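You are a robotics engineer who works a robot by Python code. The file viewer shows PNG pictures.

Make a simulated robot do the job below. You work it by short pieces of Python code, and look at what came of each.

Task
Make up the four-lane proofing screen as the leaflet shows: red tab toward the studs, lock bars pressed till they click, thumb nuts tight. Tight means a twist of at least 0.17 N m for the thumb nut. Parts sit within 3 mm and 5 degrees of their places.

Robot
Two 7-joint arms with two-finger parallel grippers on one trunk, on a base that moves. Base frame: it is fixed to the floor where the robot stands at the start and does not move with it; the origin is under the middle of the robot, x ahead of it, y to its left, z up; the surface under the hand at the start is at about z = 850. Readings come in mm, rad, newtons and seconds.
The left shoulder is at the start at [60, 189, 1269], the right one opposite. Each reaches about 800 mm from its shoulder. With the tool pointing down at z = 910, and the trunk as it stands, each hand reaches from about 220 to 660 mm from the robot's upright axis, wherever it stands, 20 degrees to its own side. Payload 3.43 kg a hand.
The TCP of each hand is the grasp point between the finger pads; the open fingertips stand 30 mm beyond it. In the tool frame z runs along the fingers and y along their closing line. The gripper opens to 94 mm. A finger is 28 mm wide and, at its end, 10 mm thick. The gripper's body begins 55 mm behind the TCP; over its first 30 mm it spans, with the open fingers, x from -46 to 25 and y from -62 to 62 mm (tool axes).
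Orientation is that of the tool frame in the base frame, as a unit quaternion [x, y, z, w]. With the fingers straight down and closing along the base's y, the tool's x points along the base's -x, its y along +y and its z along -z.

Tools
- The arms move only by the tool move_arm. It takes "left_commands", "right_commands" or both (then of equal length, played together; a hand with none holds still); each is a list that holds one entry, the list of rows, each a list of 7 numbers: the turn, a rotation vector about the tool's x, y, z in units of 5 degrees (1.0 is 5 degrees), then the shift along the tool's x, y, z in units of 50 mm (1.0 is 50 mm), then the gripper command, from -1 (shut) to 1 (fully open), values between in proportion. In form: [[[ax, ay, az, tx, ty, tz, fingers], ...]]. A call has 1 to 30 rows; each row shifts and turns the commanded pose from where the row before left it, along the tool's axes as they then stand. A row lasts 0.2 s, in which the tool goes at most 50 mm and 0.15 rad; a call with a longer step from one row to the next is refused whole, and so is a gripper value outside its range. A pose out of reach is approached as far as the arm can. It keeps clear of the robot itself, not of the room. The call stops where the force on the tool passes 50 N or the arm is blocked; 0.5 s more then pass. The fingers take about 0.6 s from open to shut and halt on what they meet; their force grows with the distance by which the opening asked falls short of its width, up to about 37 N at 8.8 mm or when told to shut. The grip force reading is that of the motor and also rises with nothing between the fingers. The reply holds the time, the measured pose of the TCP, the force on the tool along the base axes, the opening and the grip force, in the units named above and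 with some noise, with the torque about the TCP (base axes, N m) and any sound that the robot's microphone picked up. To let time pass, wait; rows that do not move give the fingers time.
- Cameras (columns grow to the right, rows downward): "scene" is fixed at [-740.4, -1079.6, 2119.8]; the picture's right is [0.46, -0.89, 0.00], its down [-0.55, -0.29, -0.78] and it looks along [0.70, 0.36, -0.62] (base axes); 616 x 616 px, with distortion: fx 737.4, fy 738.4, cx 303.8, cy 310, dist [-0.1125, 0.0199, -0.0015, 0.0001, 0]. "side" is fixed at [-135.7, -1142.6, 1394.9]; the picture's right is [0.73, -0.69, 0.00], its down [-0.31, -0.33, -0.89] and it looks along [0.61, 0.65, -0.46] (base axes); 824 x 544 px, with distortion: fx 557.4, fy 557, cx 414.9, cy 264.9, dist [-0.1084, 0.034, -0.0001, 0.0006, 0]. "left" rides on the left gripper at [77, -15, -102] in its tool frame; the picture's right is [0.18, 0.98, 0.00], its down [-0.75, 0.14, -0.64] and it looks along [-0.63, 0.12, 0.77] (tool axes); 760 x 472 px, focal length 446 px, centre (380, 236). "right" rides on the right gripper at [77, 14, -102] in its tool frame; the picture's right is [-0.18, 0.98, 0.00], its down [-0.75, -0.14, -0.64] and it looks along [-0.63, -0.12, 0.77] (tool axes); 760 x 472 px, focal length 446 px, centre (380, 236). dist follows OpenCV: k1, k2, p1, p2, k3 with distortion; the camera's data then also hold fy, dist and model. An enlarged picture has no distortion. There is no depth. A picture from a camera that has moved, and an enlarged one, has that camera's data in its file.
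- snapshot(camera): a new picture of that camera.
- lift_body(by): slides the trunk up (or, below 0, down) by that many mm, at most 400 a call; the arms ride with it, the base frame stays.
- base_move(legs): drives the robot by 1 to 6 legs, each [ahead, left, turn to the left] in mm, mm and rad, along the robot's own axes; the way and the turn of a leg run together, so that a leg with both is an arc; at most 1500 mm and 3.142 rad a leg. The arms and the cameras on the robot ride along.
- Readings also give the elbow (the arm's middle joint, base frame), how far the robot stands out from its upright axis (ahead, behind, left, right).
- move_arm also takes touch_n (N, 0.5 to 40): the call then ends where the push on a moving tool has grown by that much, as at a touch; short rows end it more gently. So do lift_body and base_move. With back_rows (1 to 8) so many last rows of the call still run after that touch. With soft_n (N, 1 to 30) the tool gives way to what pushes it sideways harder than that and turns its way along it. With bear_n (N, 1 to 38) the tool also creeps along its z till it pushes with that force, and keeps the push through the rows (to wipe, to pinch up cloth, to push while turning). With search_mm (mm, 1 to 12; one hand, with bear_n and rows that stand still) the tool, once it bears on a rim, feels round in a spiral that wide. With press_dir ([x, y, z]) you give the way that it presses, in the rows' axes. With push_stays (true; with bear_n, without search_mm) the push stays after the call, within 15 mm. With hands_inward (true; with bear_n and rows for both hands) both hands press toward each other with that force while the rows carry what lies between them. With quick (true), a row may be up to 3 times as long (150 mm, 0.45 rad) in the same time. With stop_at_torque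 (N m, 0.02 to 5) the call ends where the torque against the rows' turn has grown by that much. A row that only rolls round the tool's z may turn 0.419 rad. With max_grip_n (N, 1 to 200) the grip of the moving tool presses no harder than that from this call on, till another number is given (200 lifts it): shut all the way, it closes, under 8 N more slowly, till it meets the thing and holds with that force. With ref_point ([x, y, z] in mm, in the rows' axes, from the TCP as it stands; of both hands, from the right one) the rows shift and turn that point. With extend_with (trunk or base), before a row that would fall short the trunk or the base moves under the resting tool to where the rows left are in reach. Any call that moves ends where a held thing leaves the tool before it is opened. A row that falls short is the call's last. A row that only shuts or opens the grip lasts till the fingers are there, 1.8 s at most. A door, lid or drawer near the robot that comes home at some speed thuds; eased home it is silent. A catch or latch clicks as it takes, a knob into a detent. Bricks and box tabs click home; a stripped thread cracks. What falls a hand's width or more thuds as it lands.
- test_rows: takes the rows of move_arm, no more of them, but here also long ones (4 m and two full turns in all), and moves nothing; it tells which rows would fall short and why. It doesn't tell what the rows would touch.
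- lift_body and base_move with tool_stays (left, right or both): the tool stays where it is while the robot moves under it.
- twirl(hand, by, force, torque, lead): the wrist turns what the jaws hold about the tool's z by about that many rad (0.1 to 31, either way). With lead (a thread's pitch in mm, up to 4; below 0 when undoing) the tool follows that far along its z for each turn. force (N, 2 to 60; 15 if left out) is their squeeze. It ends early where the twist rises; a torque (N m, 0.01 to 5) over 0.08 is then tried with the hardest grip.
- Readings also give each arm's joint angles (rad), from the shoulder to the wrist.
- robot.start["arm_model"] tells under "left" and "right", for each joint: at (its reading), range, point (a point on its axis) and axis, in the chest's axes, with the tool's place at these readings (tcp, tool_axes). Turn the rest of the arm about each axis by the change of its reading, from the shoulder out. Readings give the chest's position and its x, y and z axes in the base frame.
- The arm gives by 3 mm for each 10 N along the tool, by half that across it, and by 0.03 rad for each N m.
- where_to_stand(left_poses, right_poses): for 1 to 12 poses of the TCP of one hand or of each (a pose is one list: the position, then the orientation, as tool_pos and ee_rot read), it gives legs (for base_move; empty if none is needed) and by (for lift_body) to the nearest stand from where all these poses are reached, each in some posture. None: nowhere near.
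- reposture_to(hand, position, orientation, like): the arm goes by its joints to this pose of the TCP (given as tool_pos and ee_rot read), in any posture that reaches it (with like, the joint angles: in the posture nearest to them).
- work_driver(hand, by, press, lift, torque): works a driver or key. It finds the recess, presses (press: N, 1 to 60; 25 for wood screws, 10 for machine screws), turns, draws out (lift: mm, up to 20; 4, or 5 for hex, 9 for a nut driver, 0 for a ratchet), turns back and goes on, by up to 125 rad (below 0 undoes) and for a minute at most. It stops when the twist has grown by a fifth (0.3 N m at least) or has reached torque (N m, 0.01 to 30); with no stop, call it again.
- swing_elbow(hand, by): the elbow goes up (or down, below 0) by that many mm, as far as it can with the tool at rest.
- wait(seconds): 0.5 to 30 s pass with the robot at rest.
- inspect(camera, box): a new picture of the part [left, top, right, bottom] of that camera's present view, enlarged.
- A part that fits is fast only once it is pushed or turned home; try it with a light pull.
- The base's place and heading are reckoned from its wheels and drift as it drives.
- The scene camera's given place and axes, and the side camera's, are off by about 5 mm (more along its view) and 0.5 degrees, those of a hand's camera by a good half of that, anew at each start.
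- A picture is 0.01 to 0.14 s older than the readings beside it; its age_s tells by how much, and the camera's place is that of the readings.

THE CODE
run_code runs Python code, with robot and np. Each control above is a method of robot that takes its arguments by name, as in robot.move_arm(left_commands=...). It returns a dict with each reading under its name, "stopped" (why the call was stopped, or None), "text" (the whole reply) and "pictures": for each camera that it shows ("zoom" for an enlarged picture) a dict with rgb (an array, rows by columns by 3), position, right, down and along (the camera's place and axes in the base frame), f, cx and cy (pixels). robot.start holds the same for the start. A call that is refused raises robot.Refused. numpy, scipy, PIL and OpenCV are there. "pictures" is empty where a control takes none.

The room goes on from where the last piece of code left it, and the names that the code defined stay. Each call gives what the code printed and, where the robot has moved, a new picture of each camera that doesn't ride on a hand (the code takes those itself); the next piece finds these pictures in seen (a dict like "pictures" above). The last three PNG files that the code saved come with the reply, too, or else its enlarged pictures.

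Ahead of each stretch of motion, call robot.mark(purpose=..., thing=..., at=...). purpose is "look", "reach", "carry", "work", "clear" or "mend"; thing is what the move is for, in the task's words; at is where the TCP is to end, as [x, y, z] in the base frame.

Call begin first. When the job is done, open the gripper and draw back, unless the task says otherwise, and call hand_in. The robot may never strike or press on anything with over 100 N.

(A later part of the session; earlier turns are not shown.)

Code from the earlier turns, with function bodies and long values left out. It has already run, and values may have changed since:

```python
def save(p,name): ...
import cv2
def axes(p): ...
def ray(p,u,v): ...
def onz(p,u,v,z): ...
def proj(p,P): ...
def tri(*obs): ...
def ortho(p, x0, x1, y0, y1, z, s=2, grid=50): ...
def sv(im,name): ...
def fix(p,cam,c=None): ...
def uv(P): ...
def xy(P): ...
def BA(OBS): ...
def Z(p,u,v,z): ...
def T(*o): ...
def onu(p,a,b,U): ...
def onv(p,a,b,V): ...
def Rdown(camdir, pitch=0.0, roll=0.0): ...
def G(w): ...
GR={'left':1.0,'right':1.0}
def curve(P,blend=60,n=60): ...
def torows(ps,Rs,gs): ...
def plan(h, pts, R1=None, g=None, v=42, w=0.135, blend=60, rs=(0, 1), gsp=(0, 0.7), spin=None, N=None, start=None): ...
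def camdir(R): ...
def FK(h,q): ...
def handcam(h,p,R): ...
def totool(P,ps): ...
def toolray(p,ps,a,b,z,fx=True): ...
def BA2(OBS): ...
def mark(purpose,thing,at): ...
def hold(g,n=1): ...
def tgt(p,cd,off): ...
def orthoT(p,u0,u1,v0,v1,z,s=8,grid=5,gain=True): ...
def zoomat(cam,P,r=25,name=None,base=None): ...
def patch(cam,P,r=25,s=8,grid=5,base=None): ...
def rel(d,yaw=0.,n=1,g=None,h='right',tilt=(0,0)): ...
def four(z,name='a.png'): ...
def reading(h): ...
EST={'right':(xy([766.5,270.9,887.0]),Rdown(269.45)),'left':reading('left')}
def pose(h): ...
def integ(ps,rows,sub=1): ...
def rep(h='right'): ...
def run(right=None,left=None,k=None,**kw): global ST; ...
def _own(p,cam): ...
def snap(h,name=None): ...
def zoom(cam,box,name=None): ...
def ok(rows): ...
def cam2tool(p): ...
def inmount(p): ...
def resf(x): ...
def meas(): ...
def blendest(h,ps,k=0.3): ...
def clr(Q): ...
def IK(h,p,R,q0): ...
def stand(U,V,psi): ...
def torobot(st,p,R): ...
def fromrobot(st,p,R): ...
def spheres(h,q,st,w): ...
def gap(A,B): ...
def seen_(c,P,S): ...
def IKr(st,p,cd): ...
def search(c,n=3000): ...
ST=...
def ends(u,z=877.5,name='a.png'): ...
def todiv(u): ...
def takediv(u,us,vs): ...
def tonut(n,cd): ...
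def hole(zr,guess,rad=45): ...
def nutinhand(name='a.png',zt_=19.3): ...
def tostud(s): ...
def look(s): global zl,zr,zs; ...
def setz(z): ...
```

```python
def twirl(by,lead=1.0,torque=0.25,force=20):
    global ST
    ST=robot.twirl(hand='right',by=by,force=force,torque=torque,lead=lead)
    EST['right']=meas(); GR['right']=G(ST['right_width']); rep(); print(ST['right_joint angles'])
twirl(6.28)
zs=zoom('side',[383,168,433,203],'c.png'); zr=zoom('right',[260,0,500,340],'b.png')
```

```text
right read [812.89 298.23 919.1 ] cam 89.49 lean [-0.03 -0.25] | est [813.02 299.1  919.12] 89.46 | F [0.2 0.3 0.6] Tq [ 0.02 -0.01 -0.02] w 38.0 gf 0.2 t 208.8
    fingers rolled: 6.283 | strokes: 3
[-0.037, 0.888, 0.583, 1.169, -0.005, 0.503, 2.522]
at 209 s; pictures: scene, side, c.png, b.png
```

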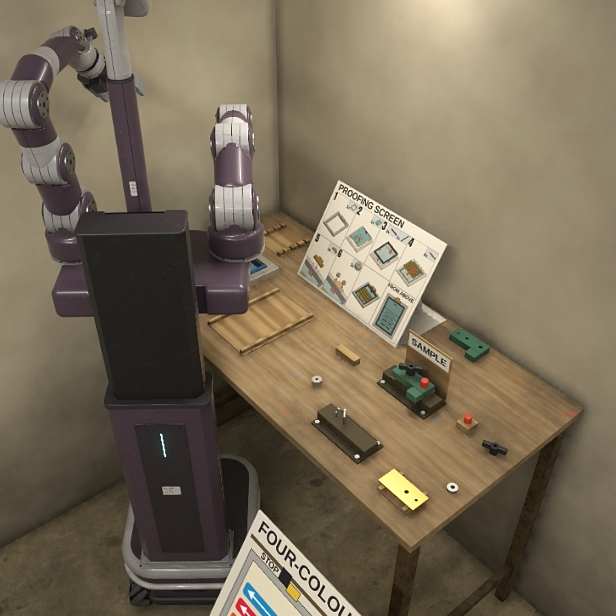

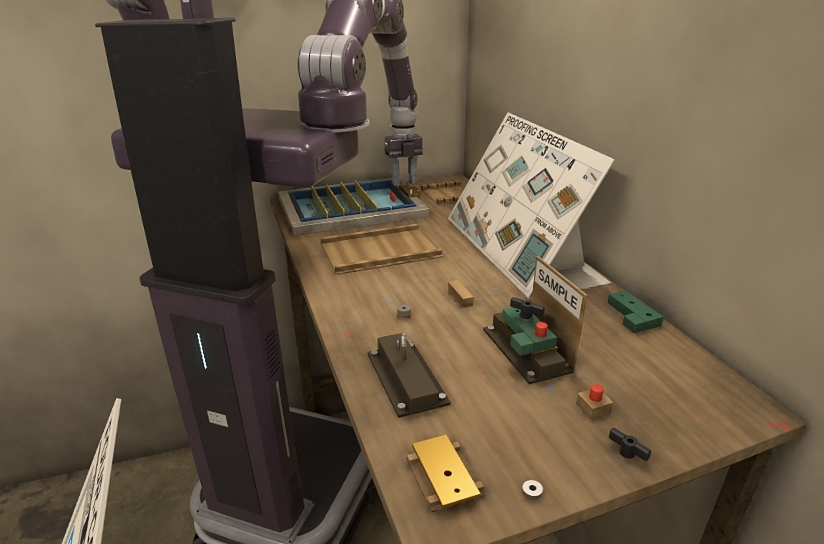

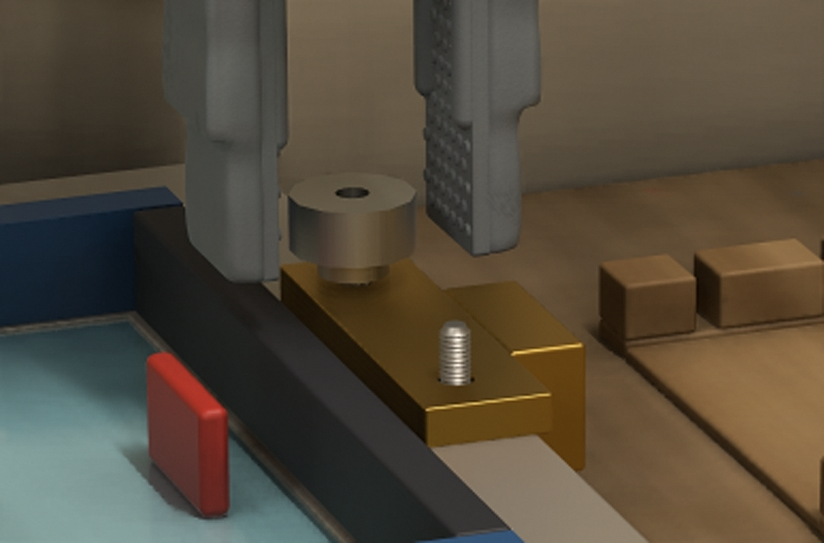

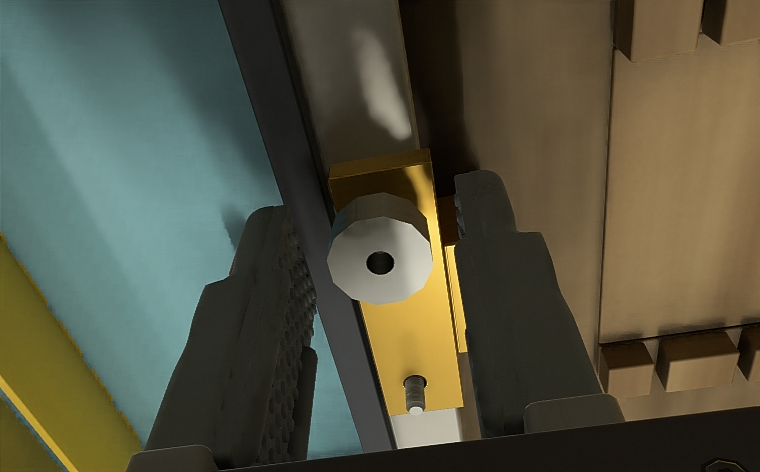

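```python
twirl(22)
zs=zoom('side',[383,168,433,203],'c.png'); zr=zoom('right',[260,0,500,340],'b.png'); print(ST['text'])
```

```text
right read [812.32 299.07 916.3 ] cam 271.90 lean [-0.19  0.12] | est [812.43 298.74 917.01] 271.86 | F [ 0.35 -0.07 -0.2 ] Tq [-0.01  0.01 -0.03] w 37.5 gf 0.0 t 248.4
    fingers rolled: 13.561 | strokes: 7 | stopped: the twist at the wrist rose to the torque asked for
[-0.033, 0.908, 0.545, 1.203, 0.012, 0.487, -0.679]
clock: 248.4
left_tool_pos: [590.0, 116.1, 1442.6]
left_ee_rot: [0.922, 0.145, 0.353, 0.072]
left_wrist_force: [-0.5, 1.0, -0.3]
left_mean force: [0.12, -0.01, 0.11]
left_torque: [-0.01, -0.01, 0.02]
left_width: 94.3
left_gripper_force: 0.0
left_joint angles: [-0.113, -0.325, -0.255, 2.168, 0.368, 0.899, 2.934]
left_elbow: [200.6, 20.6, 1566.1]
right_tool_pos: [864.6, -42.1, 916.3]
right_ee_rot: [-0.566, 0.825, 0.002, 0.0]
right_wrist_force: [0.3, -0.2, -0.2]
right_mean force: [0.13, 0.03, -0.26]
right_torque: [-0.01, 0.01, -0.03]
right_width: 37.5
right_gripper_force: 0.0
right_joint angles: [-0.033, 0.908, 0.545, 1.203, 0.012, 0.487, -0.679]
right_elbow: [728.6, -125.0, 1345.5]
trunk travel left (down, up): [-836.0, 154.0]
robot x, y, heading: [340.6, -134.0, 0.5]
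stands out: [555.0, 251.0, 267.0, 263.0]
chest position: [340.1, -133.3, 1263.9]
chest axes: [[0.877, 0.4804, -0.0011], [-0.4804, 0.877, 0.0], [0.001, 0.0005, 1.0]]
fingers rolled: 13.561
strokes: 7
stopped: the twist at the wrist rose to the torque asked for
at 248 s; pictures: scene, side, c.png, b.png
```

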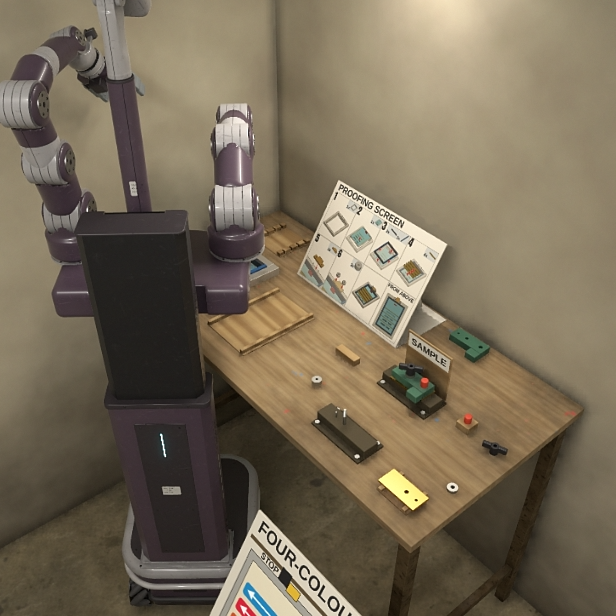

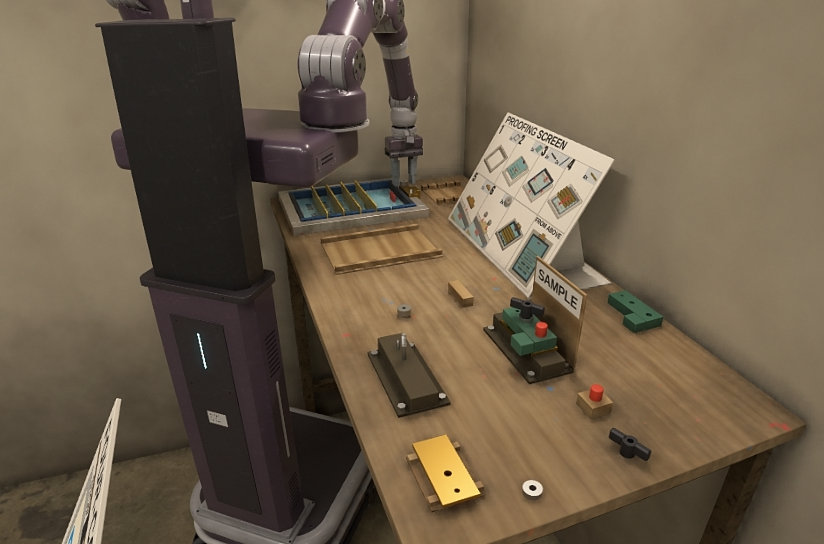

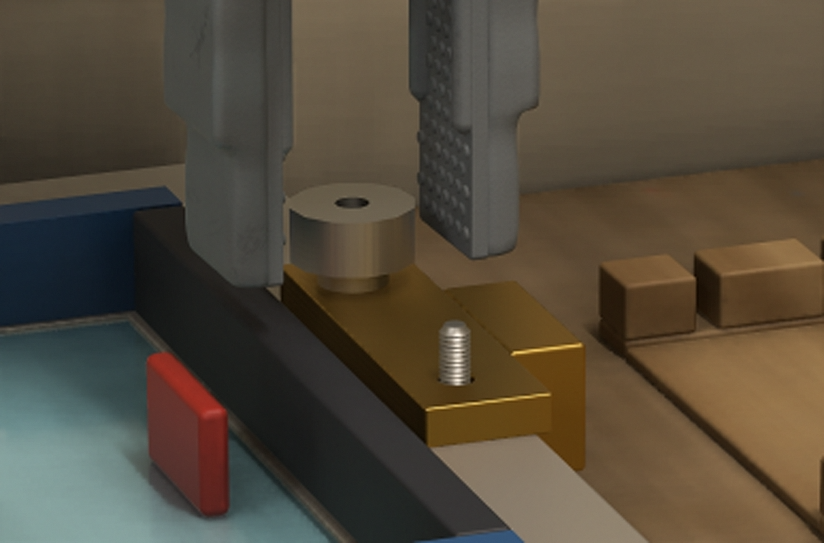

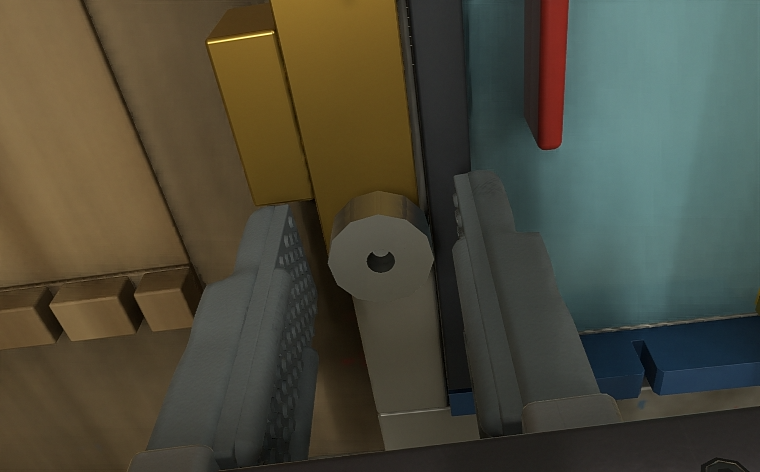

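```python
zr=tonut([605.2,-290.5],258); print(ST['right_joint angles'])
c,st=hole(zr,[605,-291,865]); print(c,st,Z(zr,*c,865))
```

```text
18 rows: every row is in reach
right read [ 606.6  -287.87  908.2 ] cam 257.87 lean [0.07 0.09] | est [ 605.88 -289.21  909.04] 257.91 | F [-0.16  0.37 -0.5 ] Tq [ 0.03 -0.01 -0.01] w 40.5 gf 0.0 t 253.2
[2.222, 0.108, 1.492, 1.454, 0.0, 0.089, -2.681]
[387.98 239.94] [ 369  223   39   35 1088] [ 603.11 -292.71  865.  ]
at 253 s; pictures: scene, side, b.png, a.png
```

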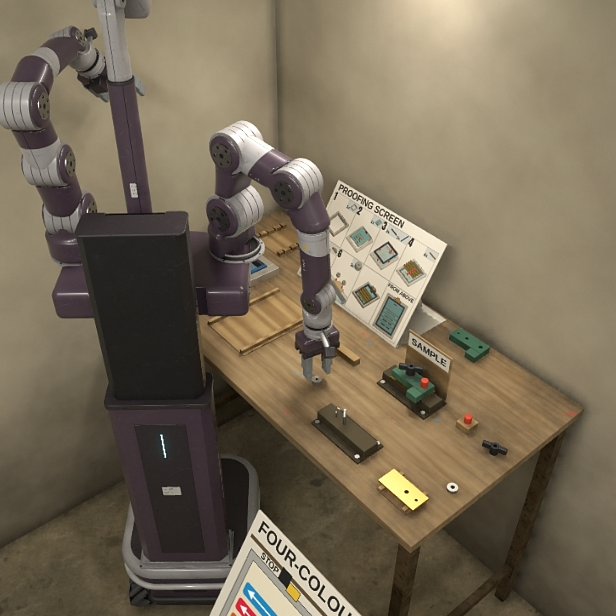

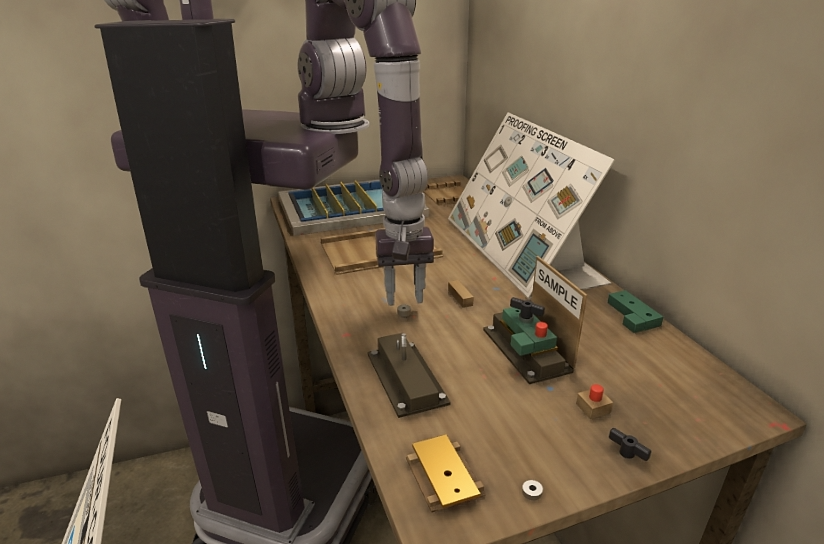

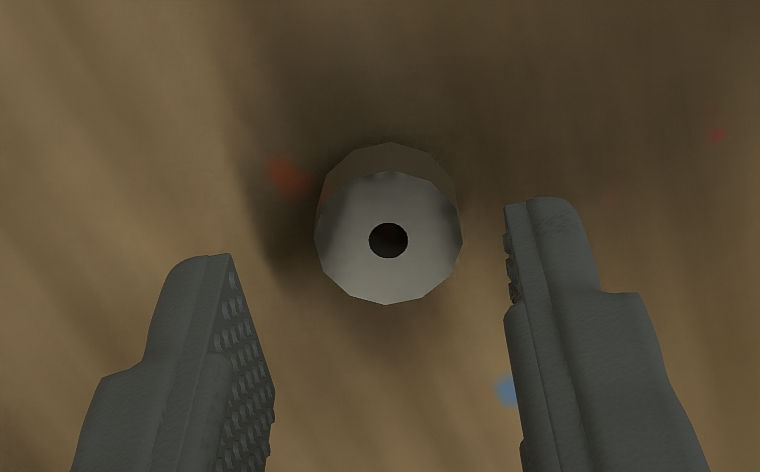

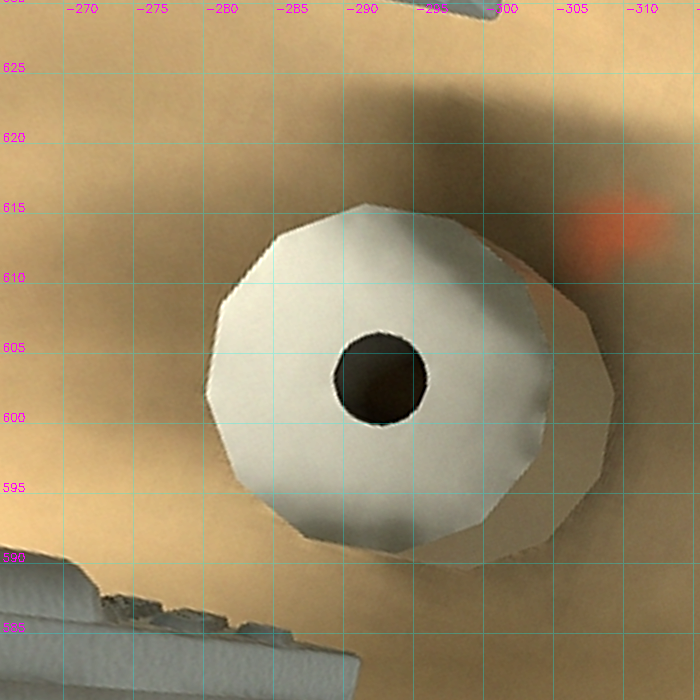

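```python
run(plan('right',[[603.1,-292.3,885.5]],Rdown(259.5),G(32),v=15))
zr=zoom('right',[280,60,480,280],'c.png'); p=uv(EST['right'][0]); c,st=hole(zr,[p[0],p[1],865]); d=totool(Z(zr,*c,p[2]-19.7),EST['right']); print(c,st,d)
if np.abs(d[:2]).max()<3:
    rows=[[0,0,0,d[0]/50,d[1]/50,0,G(29)]]+hold(G(29)) if np.abs(d[:2]).max()>0.5 else []
    run(rows+hold(-1),max_grip_n=200)
    zr=nutinhand(zt_=19.7)
```

```text
right read [ 603.06 -292.84  884.9 ] cam 259.21 lean [0.39 0.12] | est [ 602.91 -292.34  885.33] 259.44 | F [-0.59 -0.14 -0.2 ] Tq [0.   0.02 0.  ] w 31.9 gf 0.1 t 254.4
[372.88 292.05] [ 352  275   42   35 1128] [-2.12 -1.64 19.7 ]
right read [ 604.29 -291.13  886.8 ] cam 259.21 lean [0.2  0.43] | est [ 604.76 -290.65  885.56] 259.38 | F [ 0.43 -0.25 -0.3 ] Tq [-0.    0.01 -0.01] w 23.8 gf 37.1 t 255.2
[380.59 280.99] [ 360  264   42   35 1156] [-0.33 -0.1  19.7 ]
at 255 s; pictures: scene, side, c.png, b.png, a.png
```

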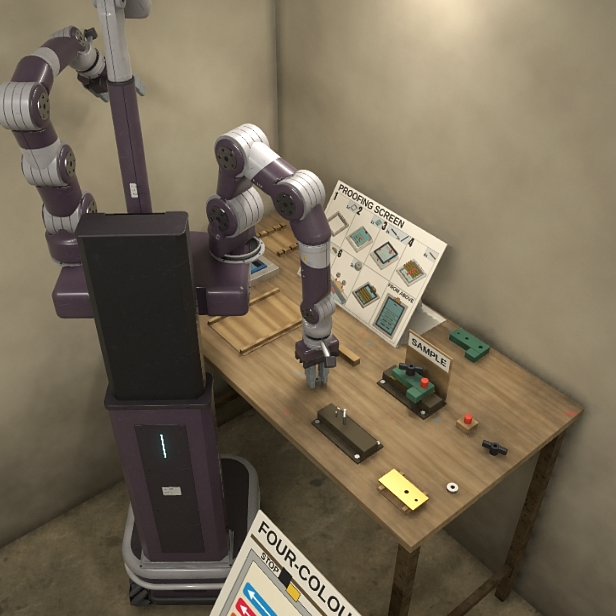

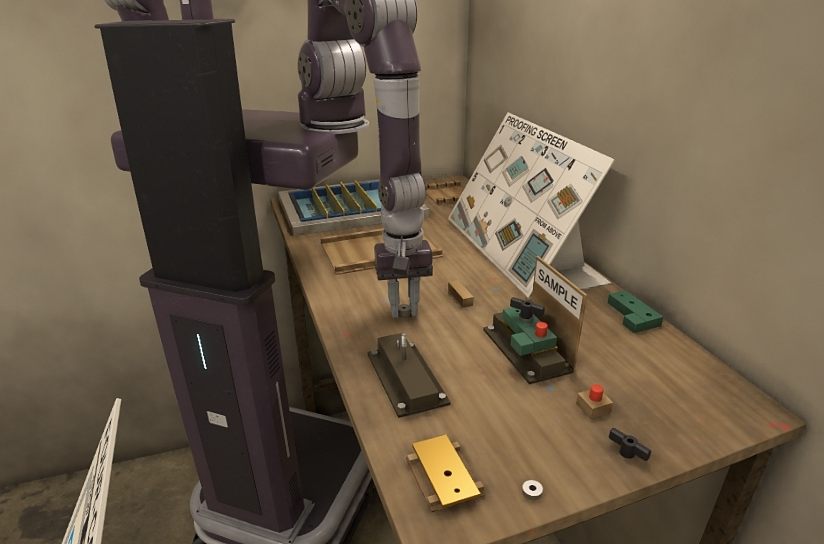

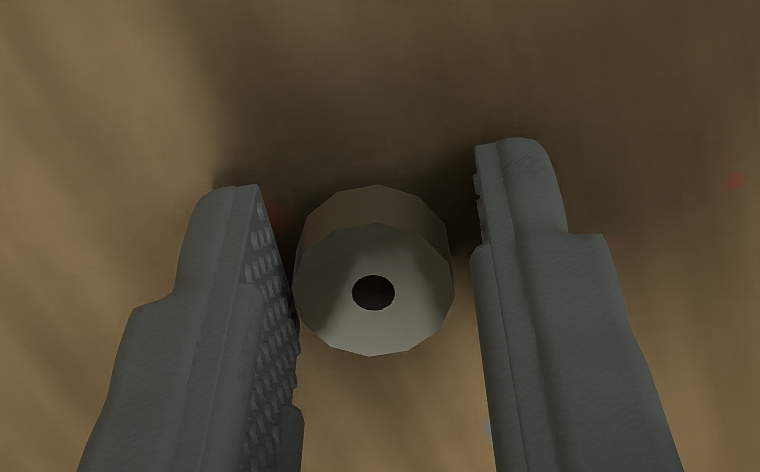

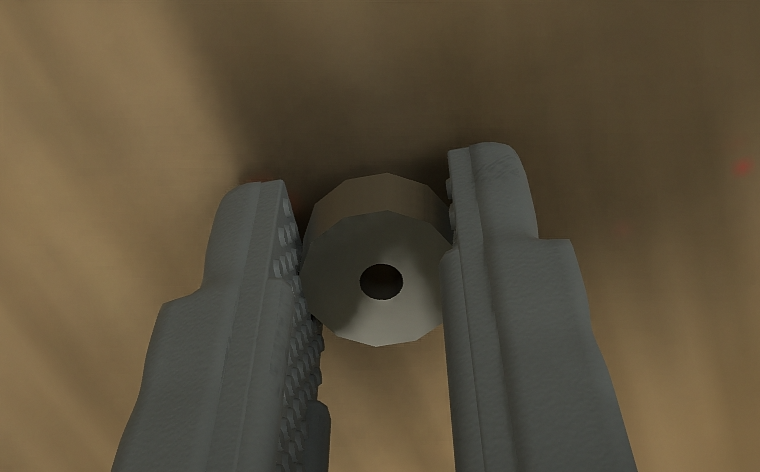

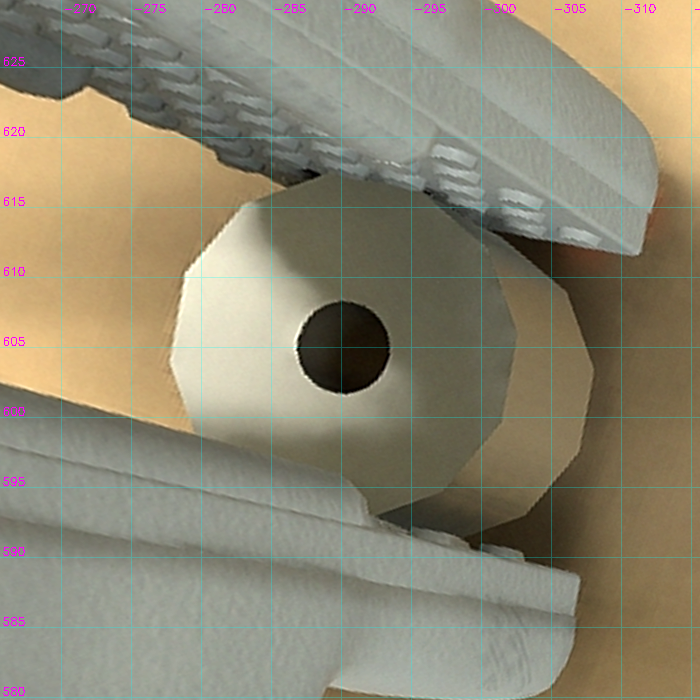

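```python
import inspect as _i
print(EST['right'])
print(meas())
```

```text
(array([ 443.12, -503.85,  885.56]), Rotation.from_matrix(array([[-0.55, -0.83,  0.  ],
                            [-0.83,  0.55,  0.  ],
                            [-0.  , -0.  , -1.  ]])))
(array([ 442.6 , -503.93,  886.26]), Rotation.from_matrix(array([[-0.56, -0.83,  0.01],
                            [-0.83,  0.56,  0.  ],
                            [-0.01, -0.  , -1.  ]])))
at 255 s; pictures: none, as the robot has not moved
```

```python
tostud([811.7,238.9])
```

```text
17 rows: every row is in reach
right read [810.24 234.1  928.6 ] cam 269.43 lean [0.29 0.22] | est [810.99 236.94 930.27] 269.48 | F [-0.34  0.29  0.4 ] Tq [-0.02  0.03 -0.01] w 23.8 gf 36.5 t 260.0
at 260 s; pictures: scene, side, b.png, a.png, c.png
```

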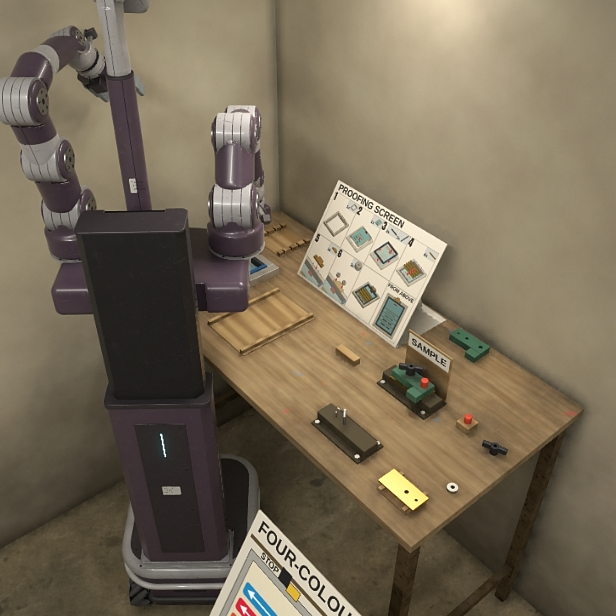

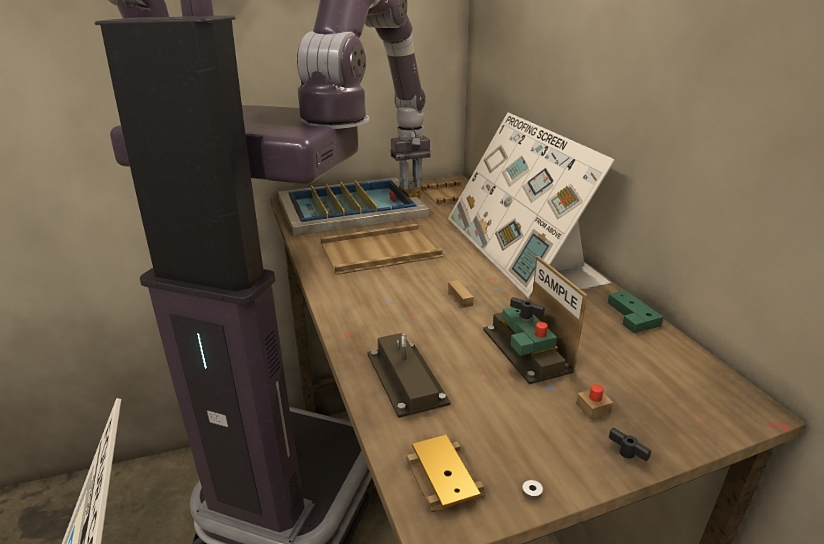

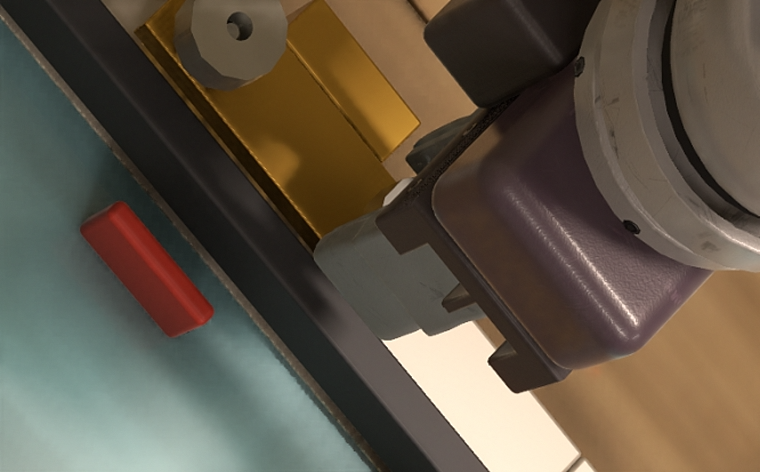

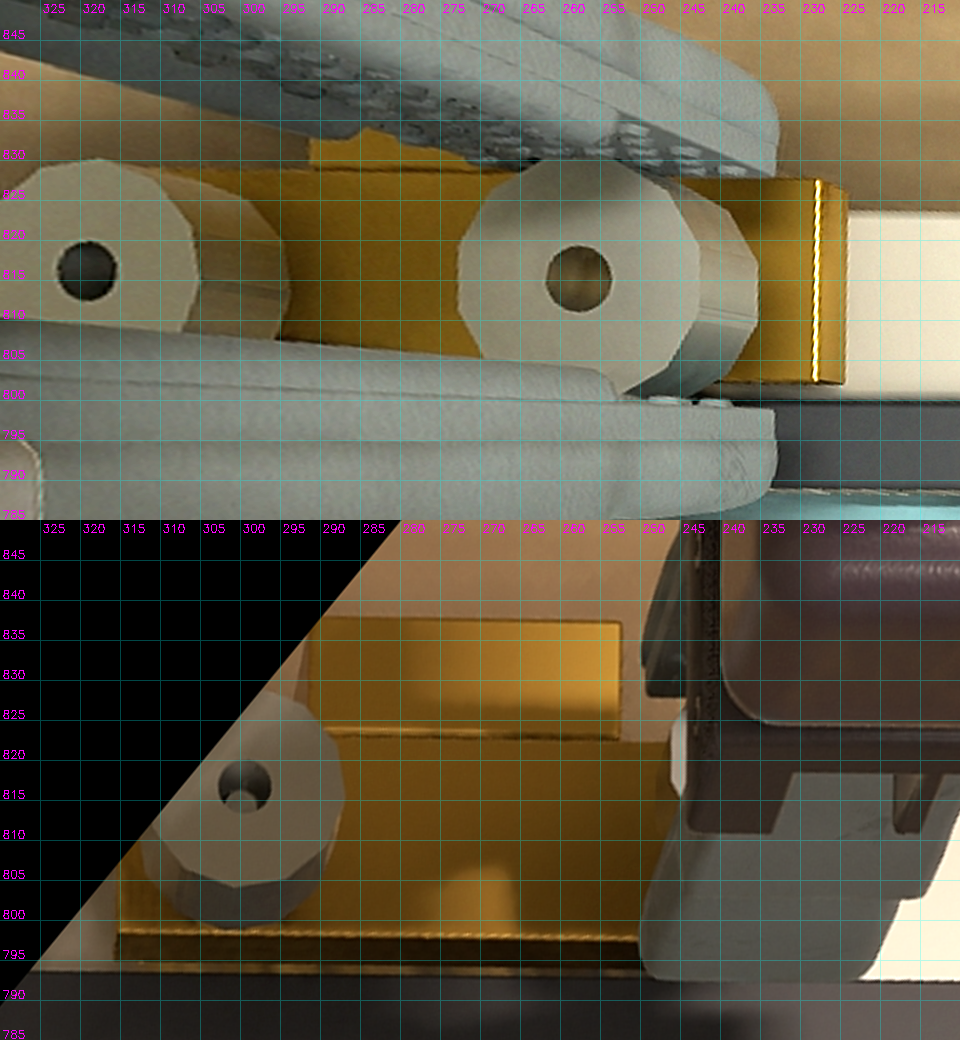

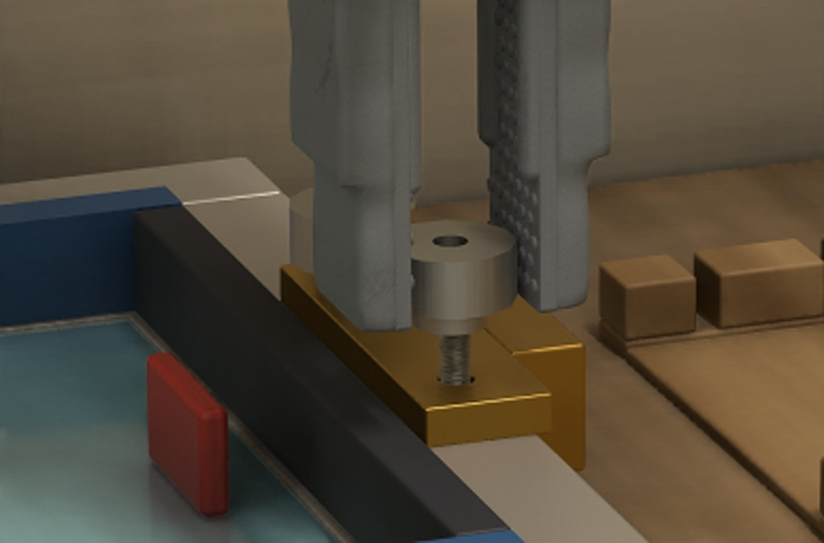

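```python
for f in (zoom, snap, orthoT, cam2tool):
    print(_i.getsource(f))
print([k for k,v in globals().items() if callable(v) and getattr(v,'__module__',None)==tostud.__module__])
ms=[meas() for _ in range(4)]
print([uv(m[0]) for m in ms])
sv(orthoT(zr,795,835,215,300,880.3,s=12,grid=5),'a.png')
sv(zr['rgb'],'b.png')
```

```text
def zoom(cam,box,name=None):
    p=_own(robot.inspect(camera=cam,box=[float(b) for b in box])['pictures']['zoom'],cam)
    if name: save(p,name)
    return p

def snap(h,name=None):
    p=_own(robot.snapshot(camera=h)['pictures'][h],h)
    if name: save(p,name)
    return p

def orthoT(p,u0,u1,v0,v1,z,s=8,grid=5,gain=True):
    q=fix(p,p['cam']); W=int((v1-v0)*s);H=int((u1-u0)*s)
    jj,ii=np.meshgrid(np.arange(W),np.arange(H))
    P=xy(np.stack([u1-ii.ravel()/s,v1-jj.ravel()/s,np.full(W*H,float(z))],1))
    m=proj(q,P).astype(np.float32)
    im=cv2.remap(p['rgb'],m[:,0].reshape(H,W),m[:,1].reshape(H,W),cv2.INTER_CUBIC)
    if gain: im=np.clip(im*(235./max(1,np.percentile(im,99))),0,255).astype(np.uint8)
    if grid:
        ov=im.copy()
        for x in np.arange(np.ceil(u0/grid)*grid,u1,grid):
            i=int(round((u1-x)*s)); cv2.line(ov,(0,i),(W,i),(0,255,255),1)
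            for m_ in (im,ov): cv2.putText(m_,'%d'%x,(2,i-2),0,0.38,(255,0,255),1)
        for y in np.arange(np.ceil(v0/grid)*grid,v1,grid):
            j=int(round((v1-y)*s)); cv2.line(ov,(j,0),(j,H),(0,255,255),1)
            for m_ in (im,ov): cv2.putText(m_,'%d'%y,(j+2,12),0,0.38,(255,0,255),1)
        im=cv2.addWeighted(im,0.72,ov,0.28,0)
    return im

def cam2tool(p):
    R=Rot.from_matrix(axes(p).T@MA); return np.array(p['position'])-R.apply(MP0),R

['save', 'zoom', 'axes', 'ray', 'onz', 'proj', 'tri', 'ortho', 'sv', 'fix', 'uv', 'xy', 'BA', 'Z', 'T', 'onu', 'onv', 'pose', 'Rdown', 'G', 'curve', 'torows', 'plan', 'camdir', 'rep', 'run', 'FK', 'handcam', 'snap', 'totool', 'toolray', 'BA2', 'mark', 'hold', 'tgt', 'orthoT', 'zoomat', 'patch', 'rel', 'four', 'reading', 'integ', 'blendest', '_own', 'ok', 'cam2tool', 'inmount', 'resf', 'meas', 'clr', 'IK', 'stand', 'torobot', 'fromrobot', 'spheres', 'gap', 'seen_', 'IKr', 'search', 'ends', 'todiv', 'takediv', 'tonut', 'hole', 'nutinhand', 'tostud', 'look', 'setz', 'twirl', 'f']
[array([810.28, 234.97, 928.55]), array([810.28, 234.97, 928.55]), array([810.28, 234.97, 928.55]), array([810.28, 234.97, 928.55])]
at 260 s; pictures: a.png, b.png
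```

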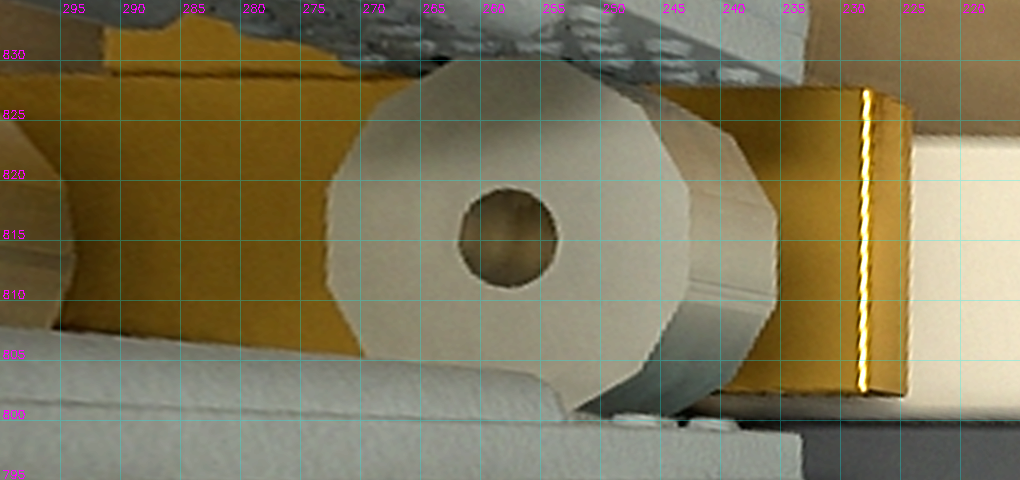

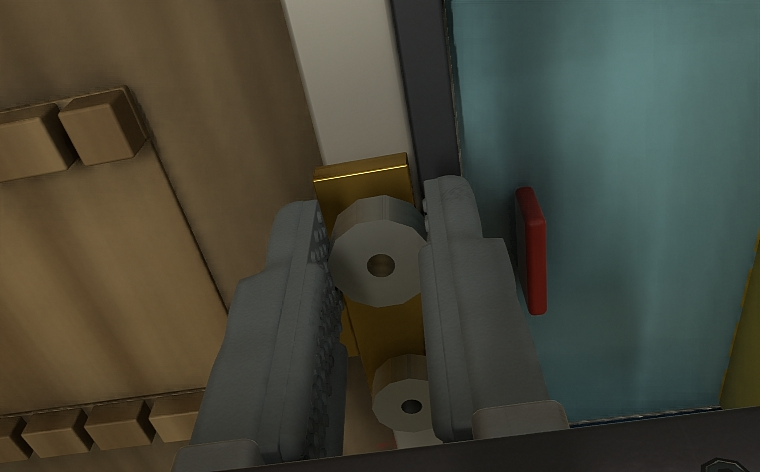

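```python
q=fix(zr,'right'); C=uv(np.array(q['position'])); print('cam',C)
def up(p,z): 
    p=np.array([p[0],p[1],880.3]); return C+(p-C)*(C[2]-z)/(C[2]-880.3)
for z in (895.5,896.5,897.5): print('nut1',up([816.3,319.1],z))
for z in (909.6,910.6,911.6): print('held',up([815.1,257.7],z))
zs2=zoom('side',[399,178,423,194],'c.png')
```

```text
cam [ 795.01  156.77 1030.54]
nut1 [814.15 302.68 895.5 ]
nut1 [814.  301.6 896.5]
nut1 [813.86 300.52 897.5 ]
held [811.18 238.02 909.6 ]
held [811.05 237.34 910.6 ]
held [810.91 236.67 911.6 ]
at 260 s; pictures: c.png
```

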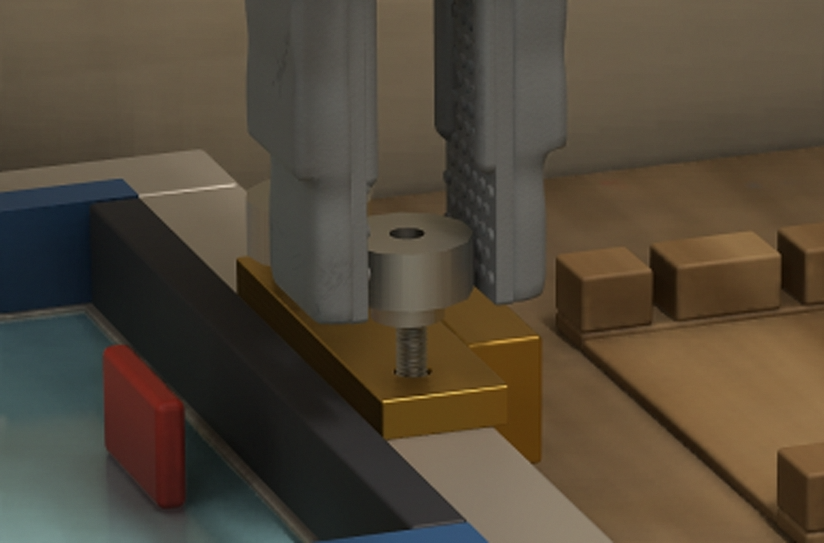

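```python
qs=fix(zs2,'side')
def ps_(p): return proj(qs,xy(p))[0]
H=np.array([811.05,237.34,910.6])
for S in ([813.2,241.7,880.3],[813.0,241.0,881.3],[813.0,240.5,882.0],[811.05,237.34,880.3]):
    print(S, ps_(S)-ps_(H), 'seen', (412-406.3,372-233))
g=zs2['rgb'][200:400,340:490]
sv(cv2.resize(np.clip(g*1.7,0,255).astype(np.uint8),None,fx=5,fy=5,interpolation=cv2.INTER_CUBIC),'c.png')
```

```text
[813.2, 241.7, 880.3] [  3.53 144.62] seen (5.699999999999989, 139)
[813.0, 241.0, 881.3] [  3.78 140.92] seen (5.699999999999989, 139)
[813.0, 240.5, 882.0] [  4.67 138.26] seen (5.699999999999989, 139)
[811.05, 237.34, 880.3] [  0.76 153.38] seen (5.699999999999989, 139)
at 260 s; pictures: c.png
```

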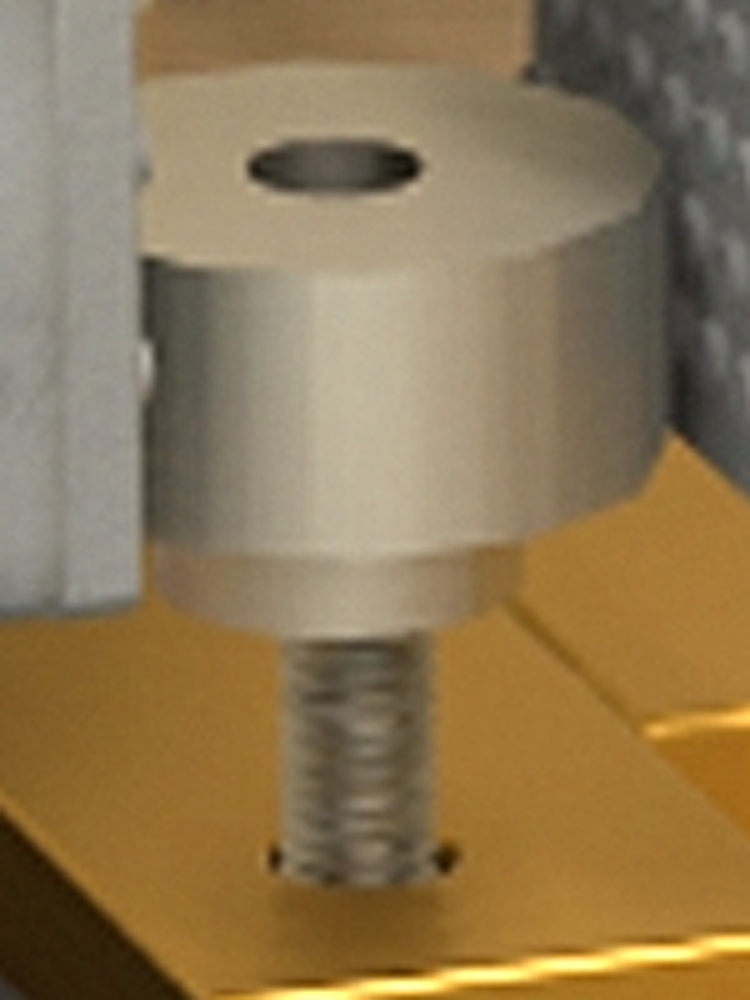

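```python
setz(928.6)
mark('carry','thumb nut',[812.5,238.5,920])
run(rel([1.83,2.66,0],0,1))
print(uv(meas()[0]))
zs2=zoom('side',[399,178,423,194])
g=zs2['rgb'][200:400,340:490]
sv(cv2.resize(np.clip(g*1.7,0,255).astype(np.uint8),None,fx=5,fy=5,interpolation=cv2.INTER_CUBIC),'c.png')
zr=zoom('right',[260,0,500,340]); sv(orthoT(zr,795,835,215,330,880.3,s=9,grid=5),'a.png')
```

```text
right read [811.01 238.44 928.6 ] cam 269.43 lean [0.16 0.03] | est [812.41 239.35 928.83] 269.48 | F [-0.27  0.64 -0.6 ] Tq [ 0.04 -0.02  0.01] w 23.8 gf 37.4 t 260.5
[811.18 238.62 929.52]
at 261 s; pictures: scene, side, c.png, a.png
```

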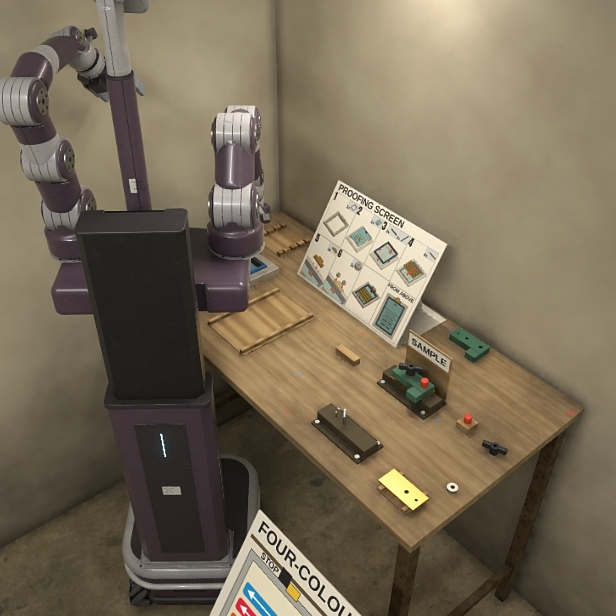

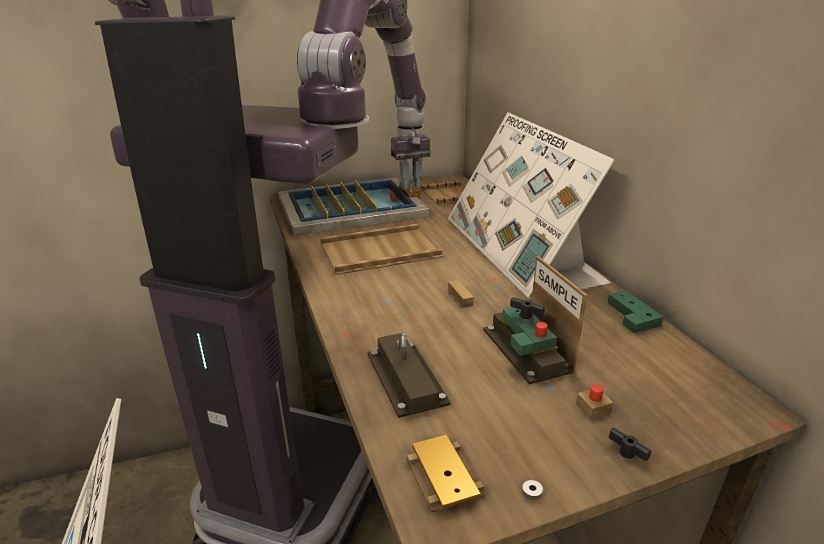

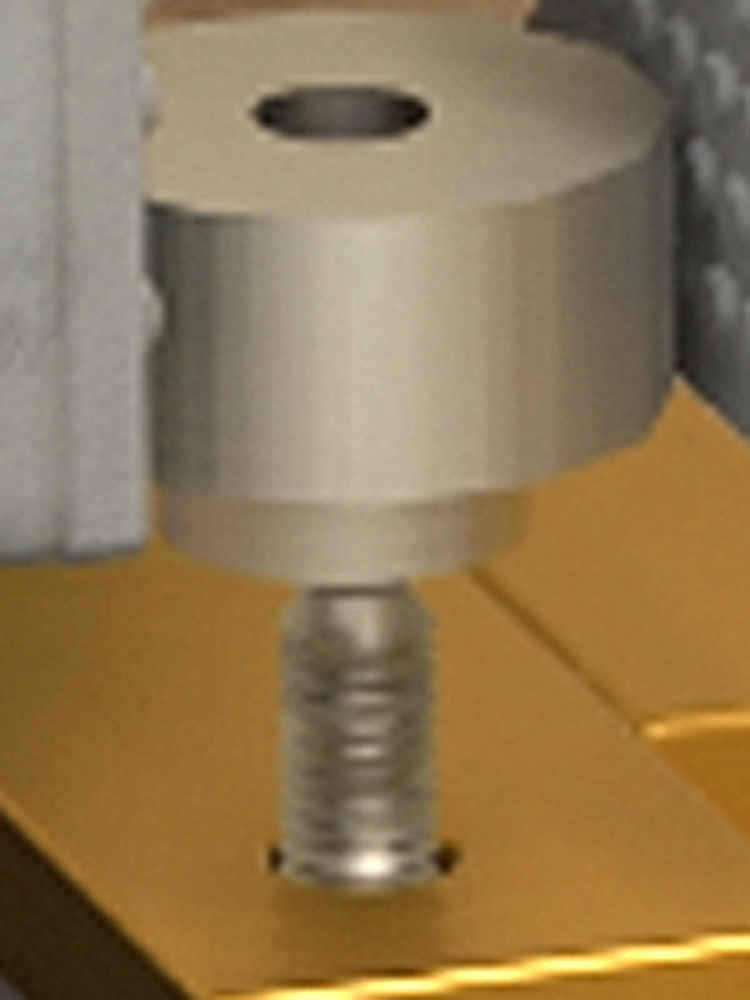

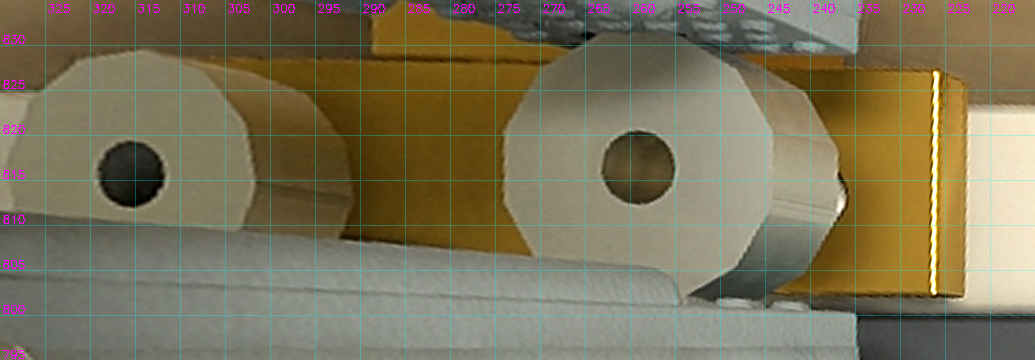

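```python
run(rel([0.28,-0.88,-1],0,1)+rel([0,0,-10],0,8),touch_n=3)
print(ST['stopped'],uv(meas()[0]))
zs2=zoom('side',[399,178,423,194])
g=zs2['rgb'][200:400,340:490]
sv(cv2.resize(np.clip(g*1.7,0,255).astype(np.uint8),None,fx=5,fy=5,interpolation=cv2.INTER_CUBIC),'c.png')
zr=zoom('right',[260,0,500,340]); sv(orthoT(zr,795,835,215,330,880.3,s=9,grid=5),'a.png')
```

```text
right read [812.35 239.88 927.5 ] cam 269.43 lean [0.16 0.03] | est [812.63 239.33 928.21] 269.46 | F [-0.66 -0.5  -0.7 ] Tq [-0.   -0.02  0.02] w 23.8 gf 37.2 t 262.3
    stopped in row 7 (right hand): the force on the tool changed by as much as was asked; the commanded pose now lies on the row's line, as far along as the tool got
stopped in row 7 (right hand): the force on the tool changed by as much as was asked; the commanded pose now lies on the row's line, as far along as the tool got [812.87 240.57 927.85]
at 262 s; pictures: scene, side, c.png, a.png
```

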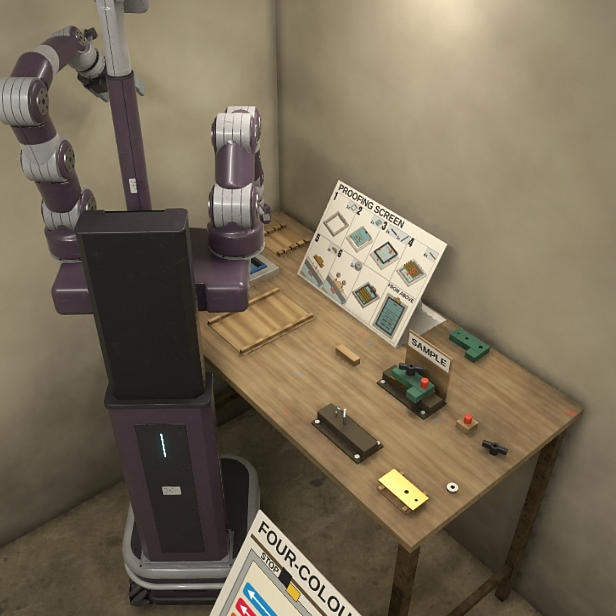

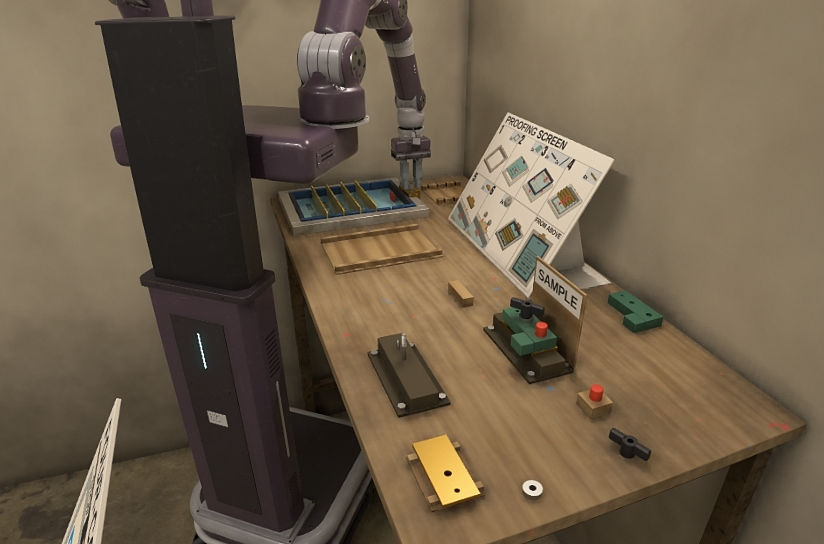

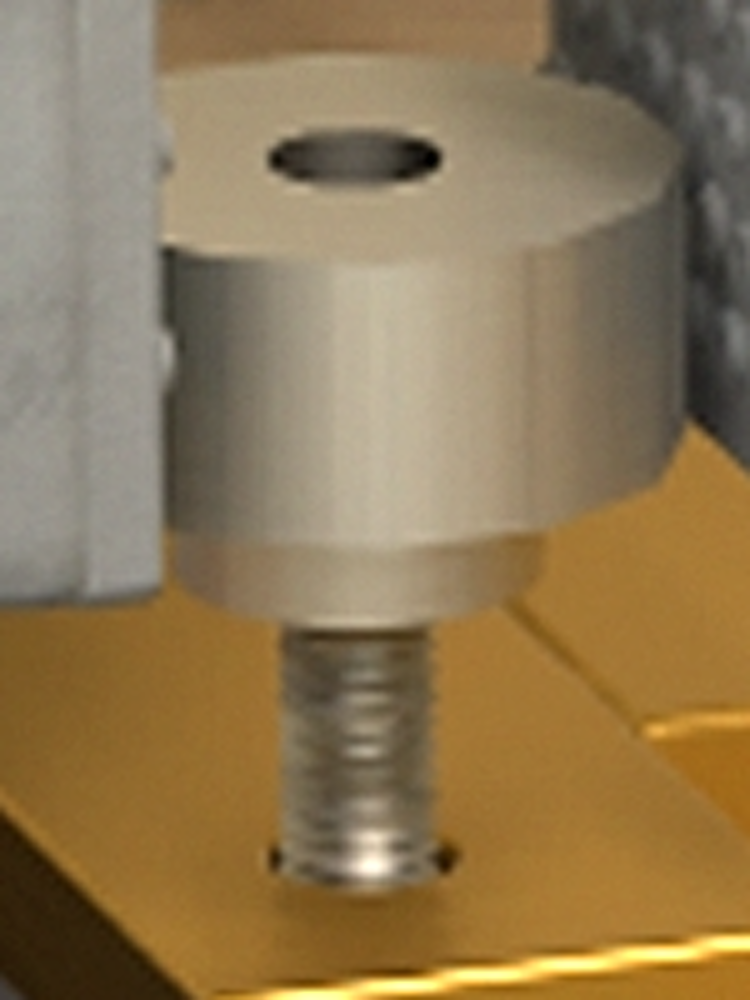

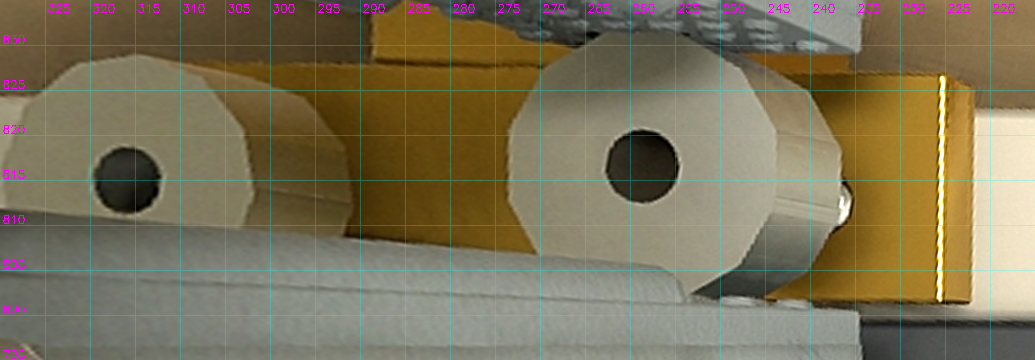

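```python
mark('work','thumb nut',[812.2,238.3,917])
run(rel([-0.45,-1.3,0],0,1)+hold(-1,3),bear_n=3)
print(ST['stopped'],uv(meas()[0]))
setz(meas()[0][2])
zs2=zoom('side',[399,178,423,194])
g=zs2['rgb'][200:400,340:490]
sv(cv2.resize(np.clip(g*1.7,0,255).astype(np.uint8),None,fx=5,fy=5,interpolation=cv2.INTER_CUBIC),'c.png')
zr=zoom('right',[260,0,500,340]); sv(orthoT(zr,795,835,215,330,880.3,s=9,grid=5),'a.png')
```

```text
right read [811.3  238.78 926.6 ] cam 269.43 lean [0.32 0.06] | est [812.18 238.03 928.21] 269.46 | F [ 1.3  -0.75  0.  ] Tq [-0.02 -0.02 -0.02] w 23.8 gf 36.9 t 263.3
None [810.75 238.56 925.58]
at 263 s; pictures: scene, side, c.png, a.png
```

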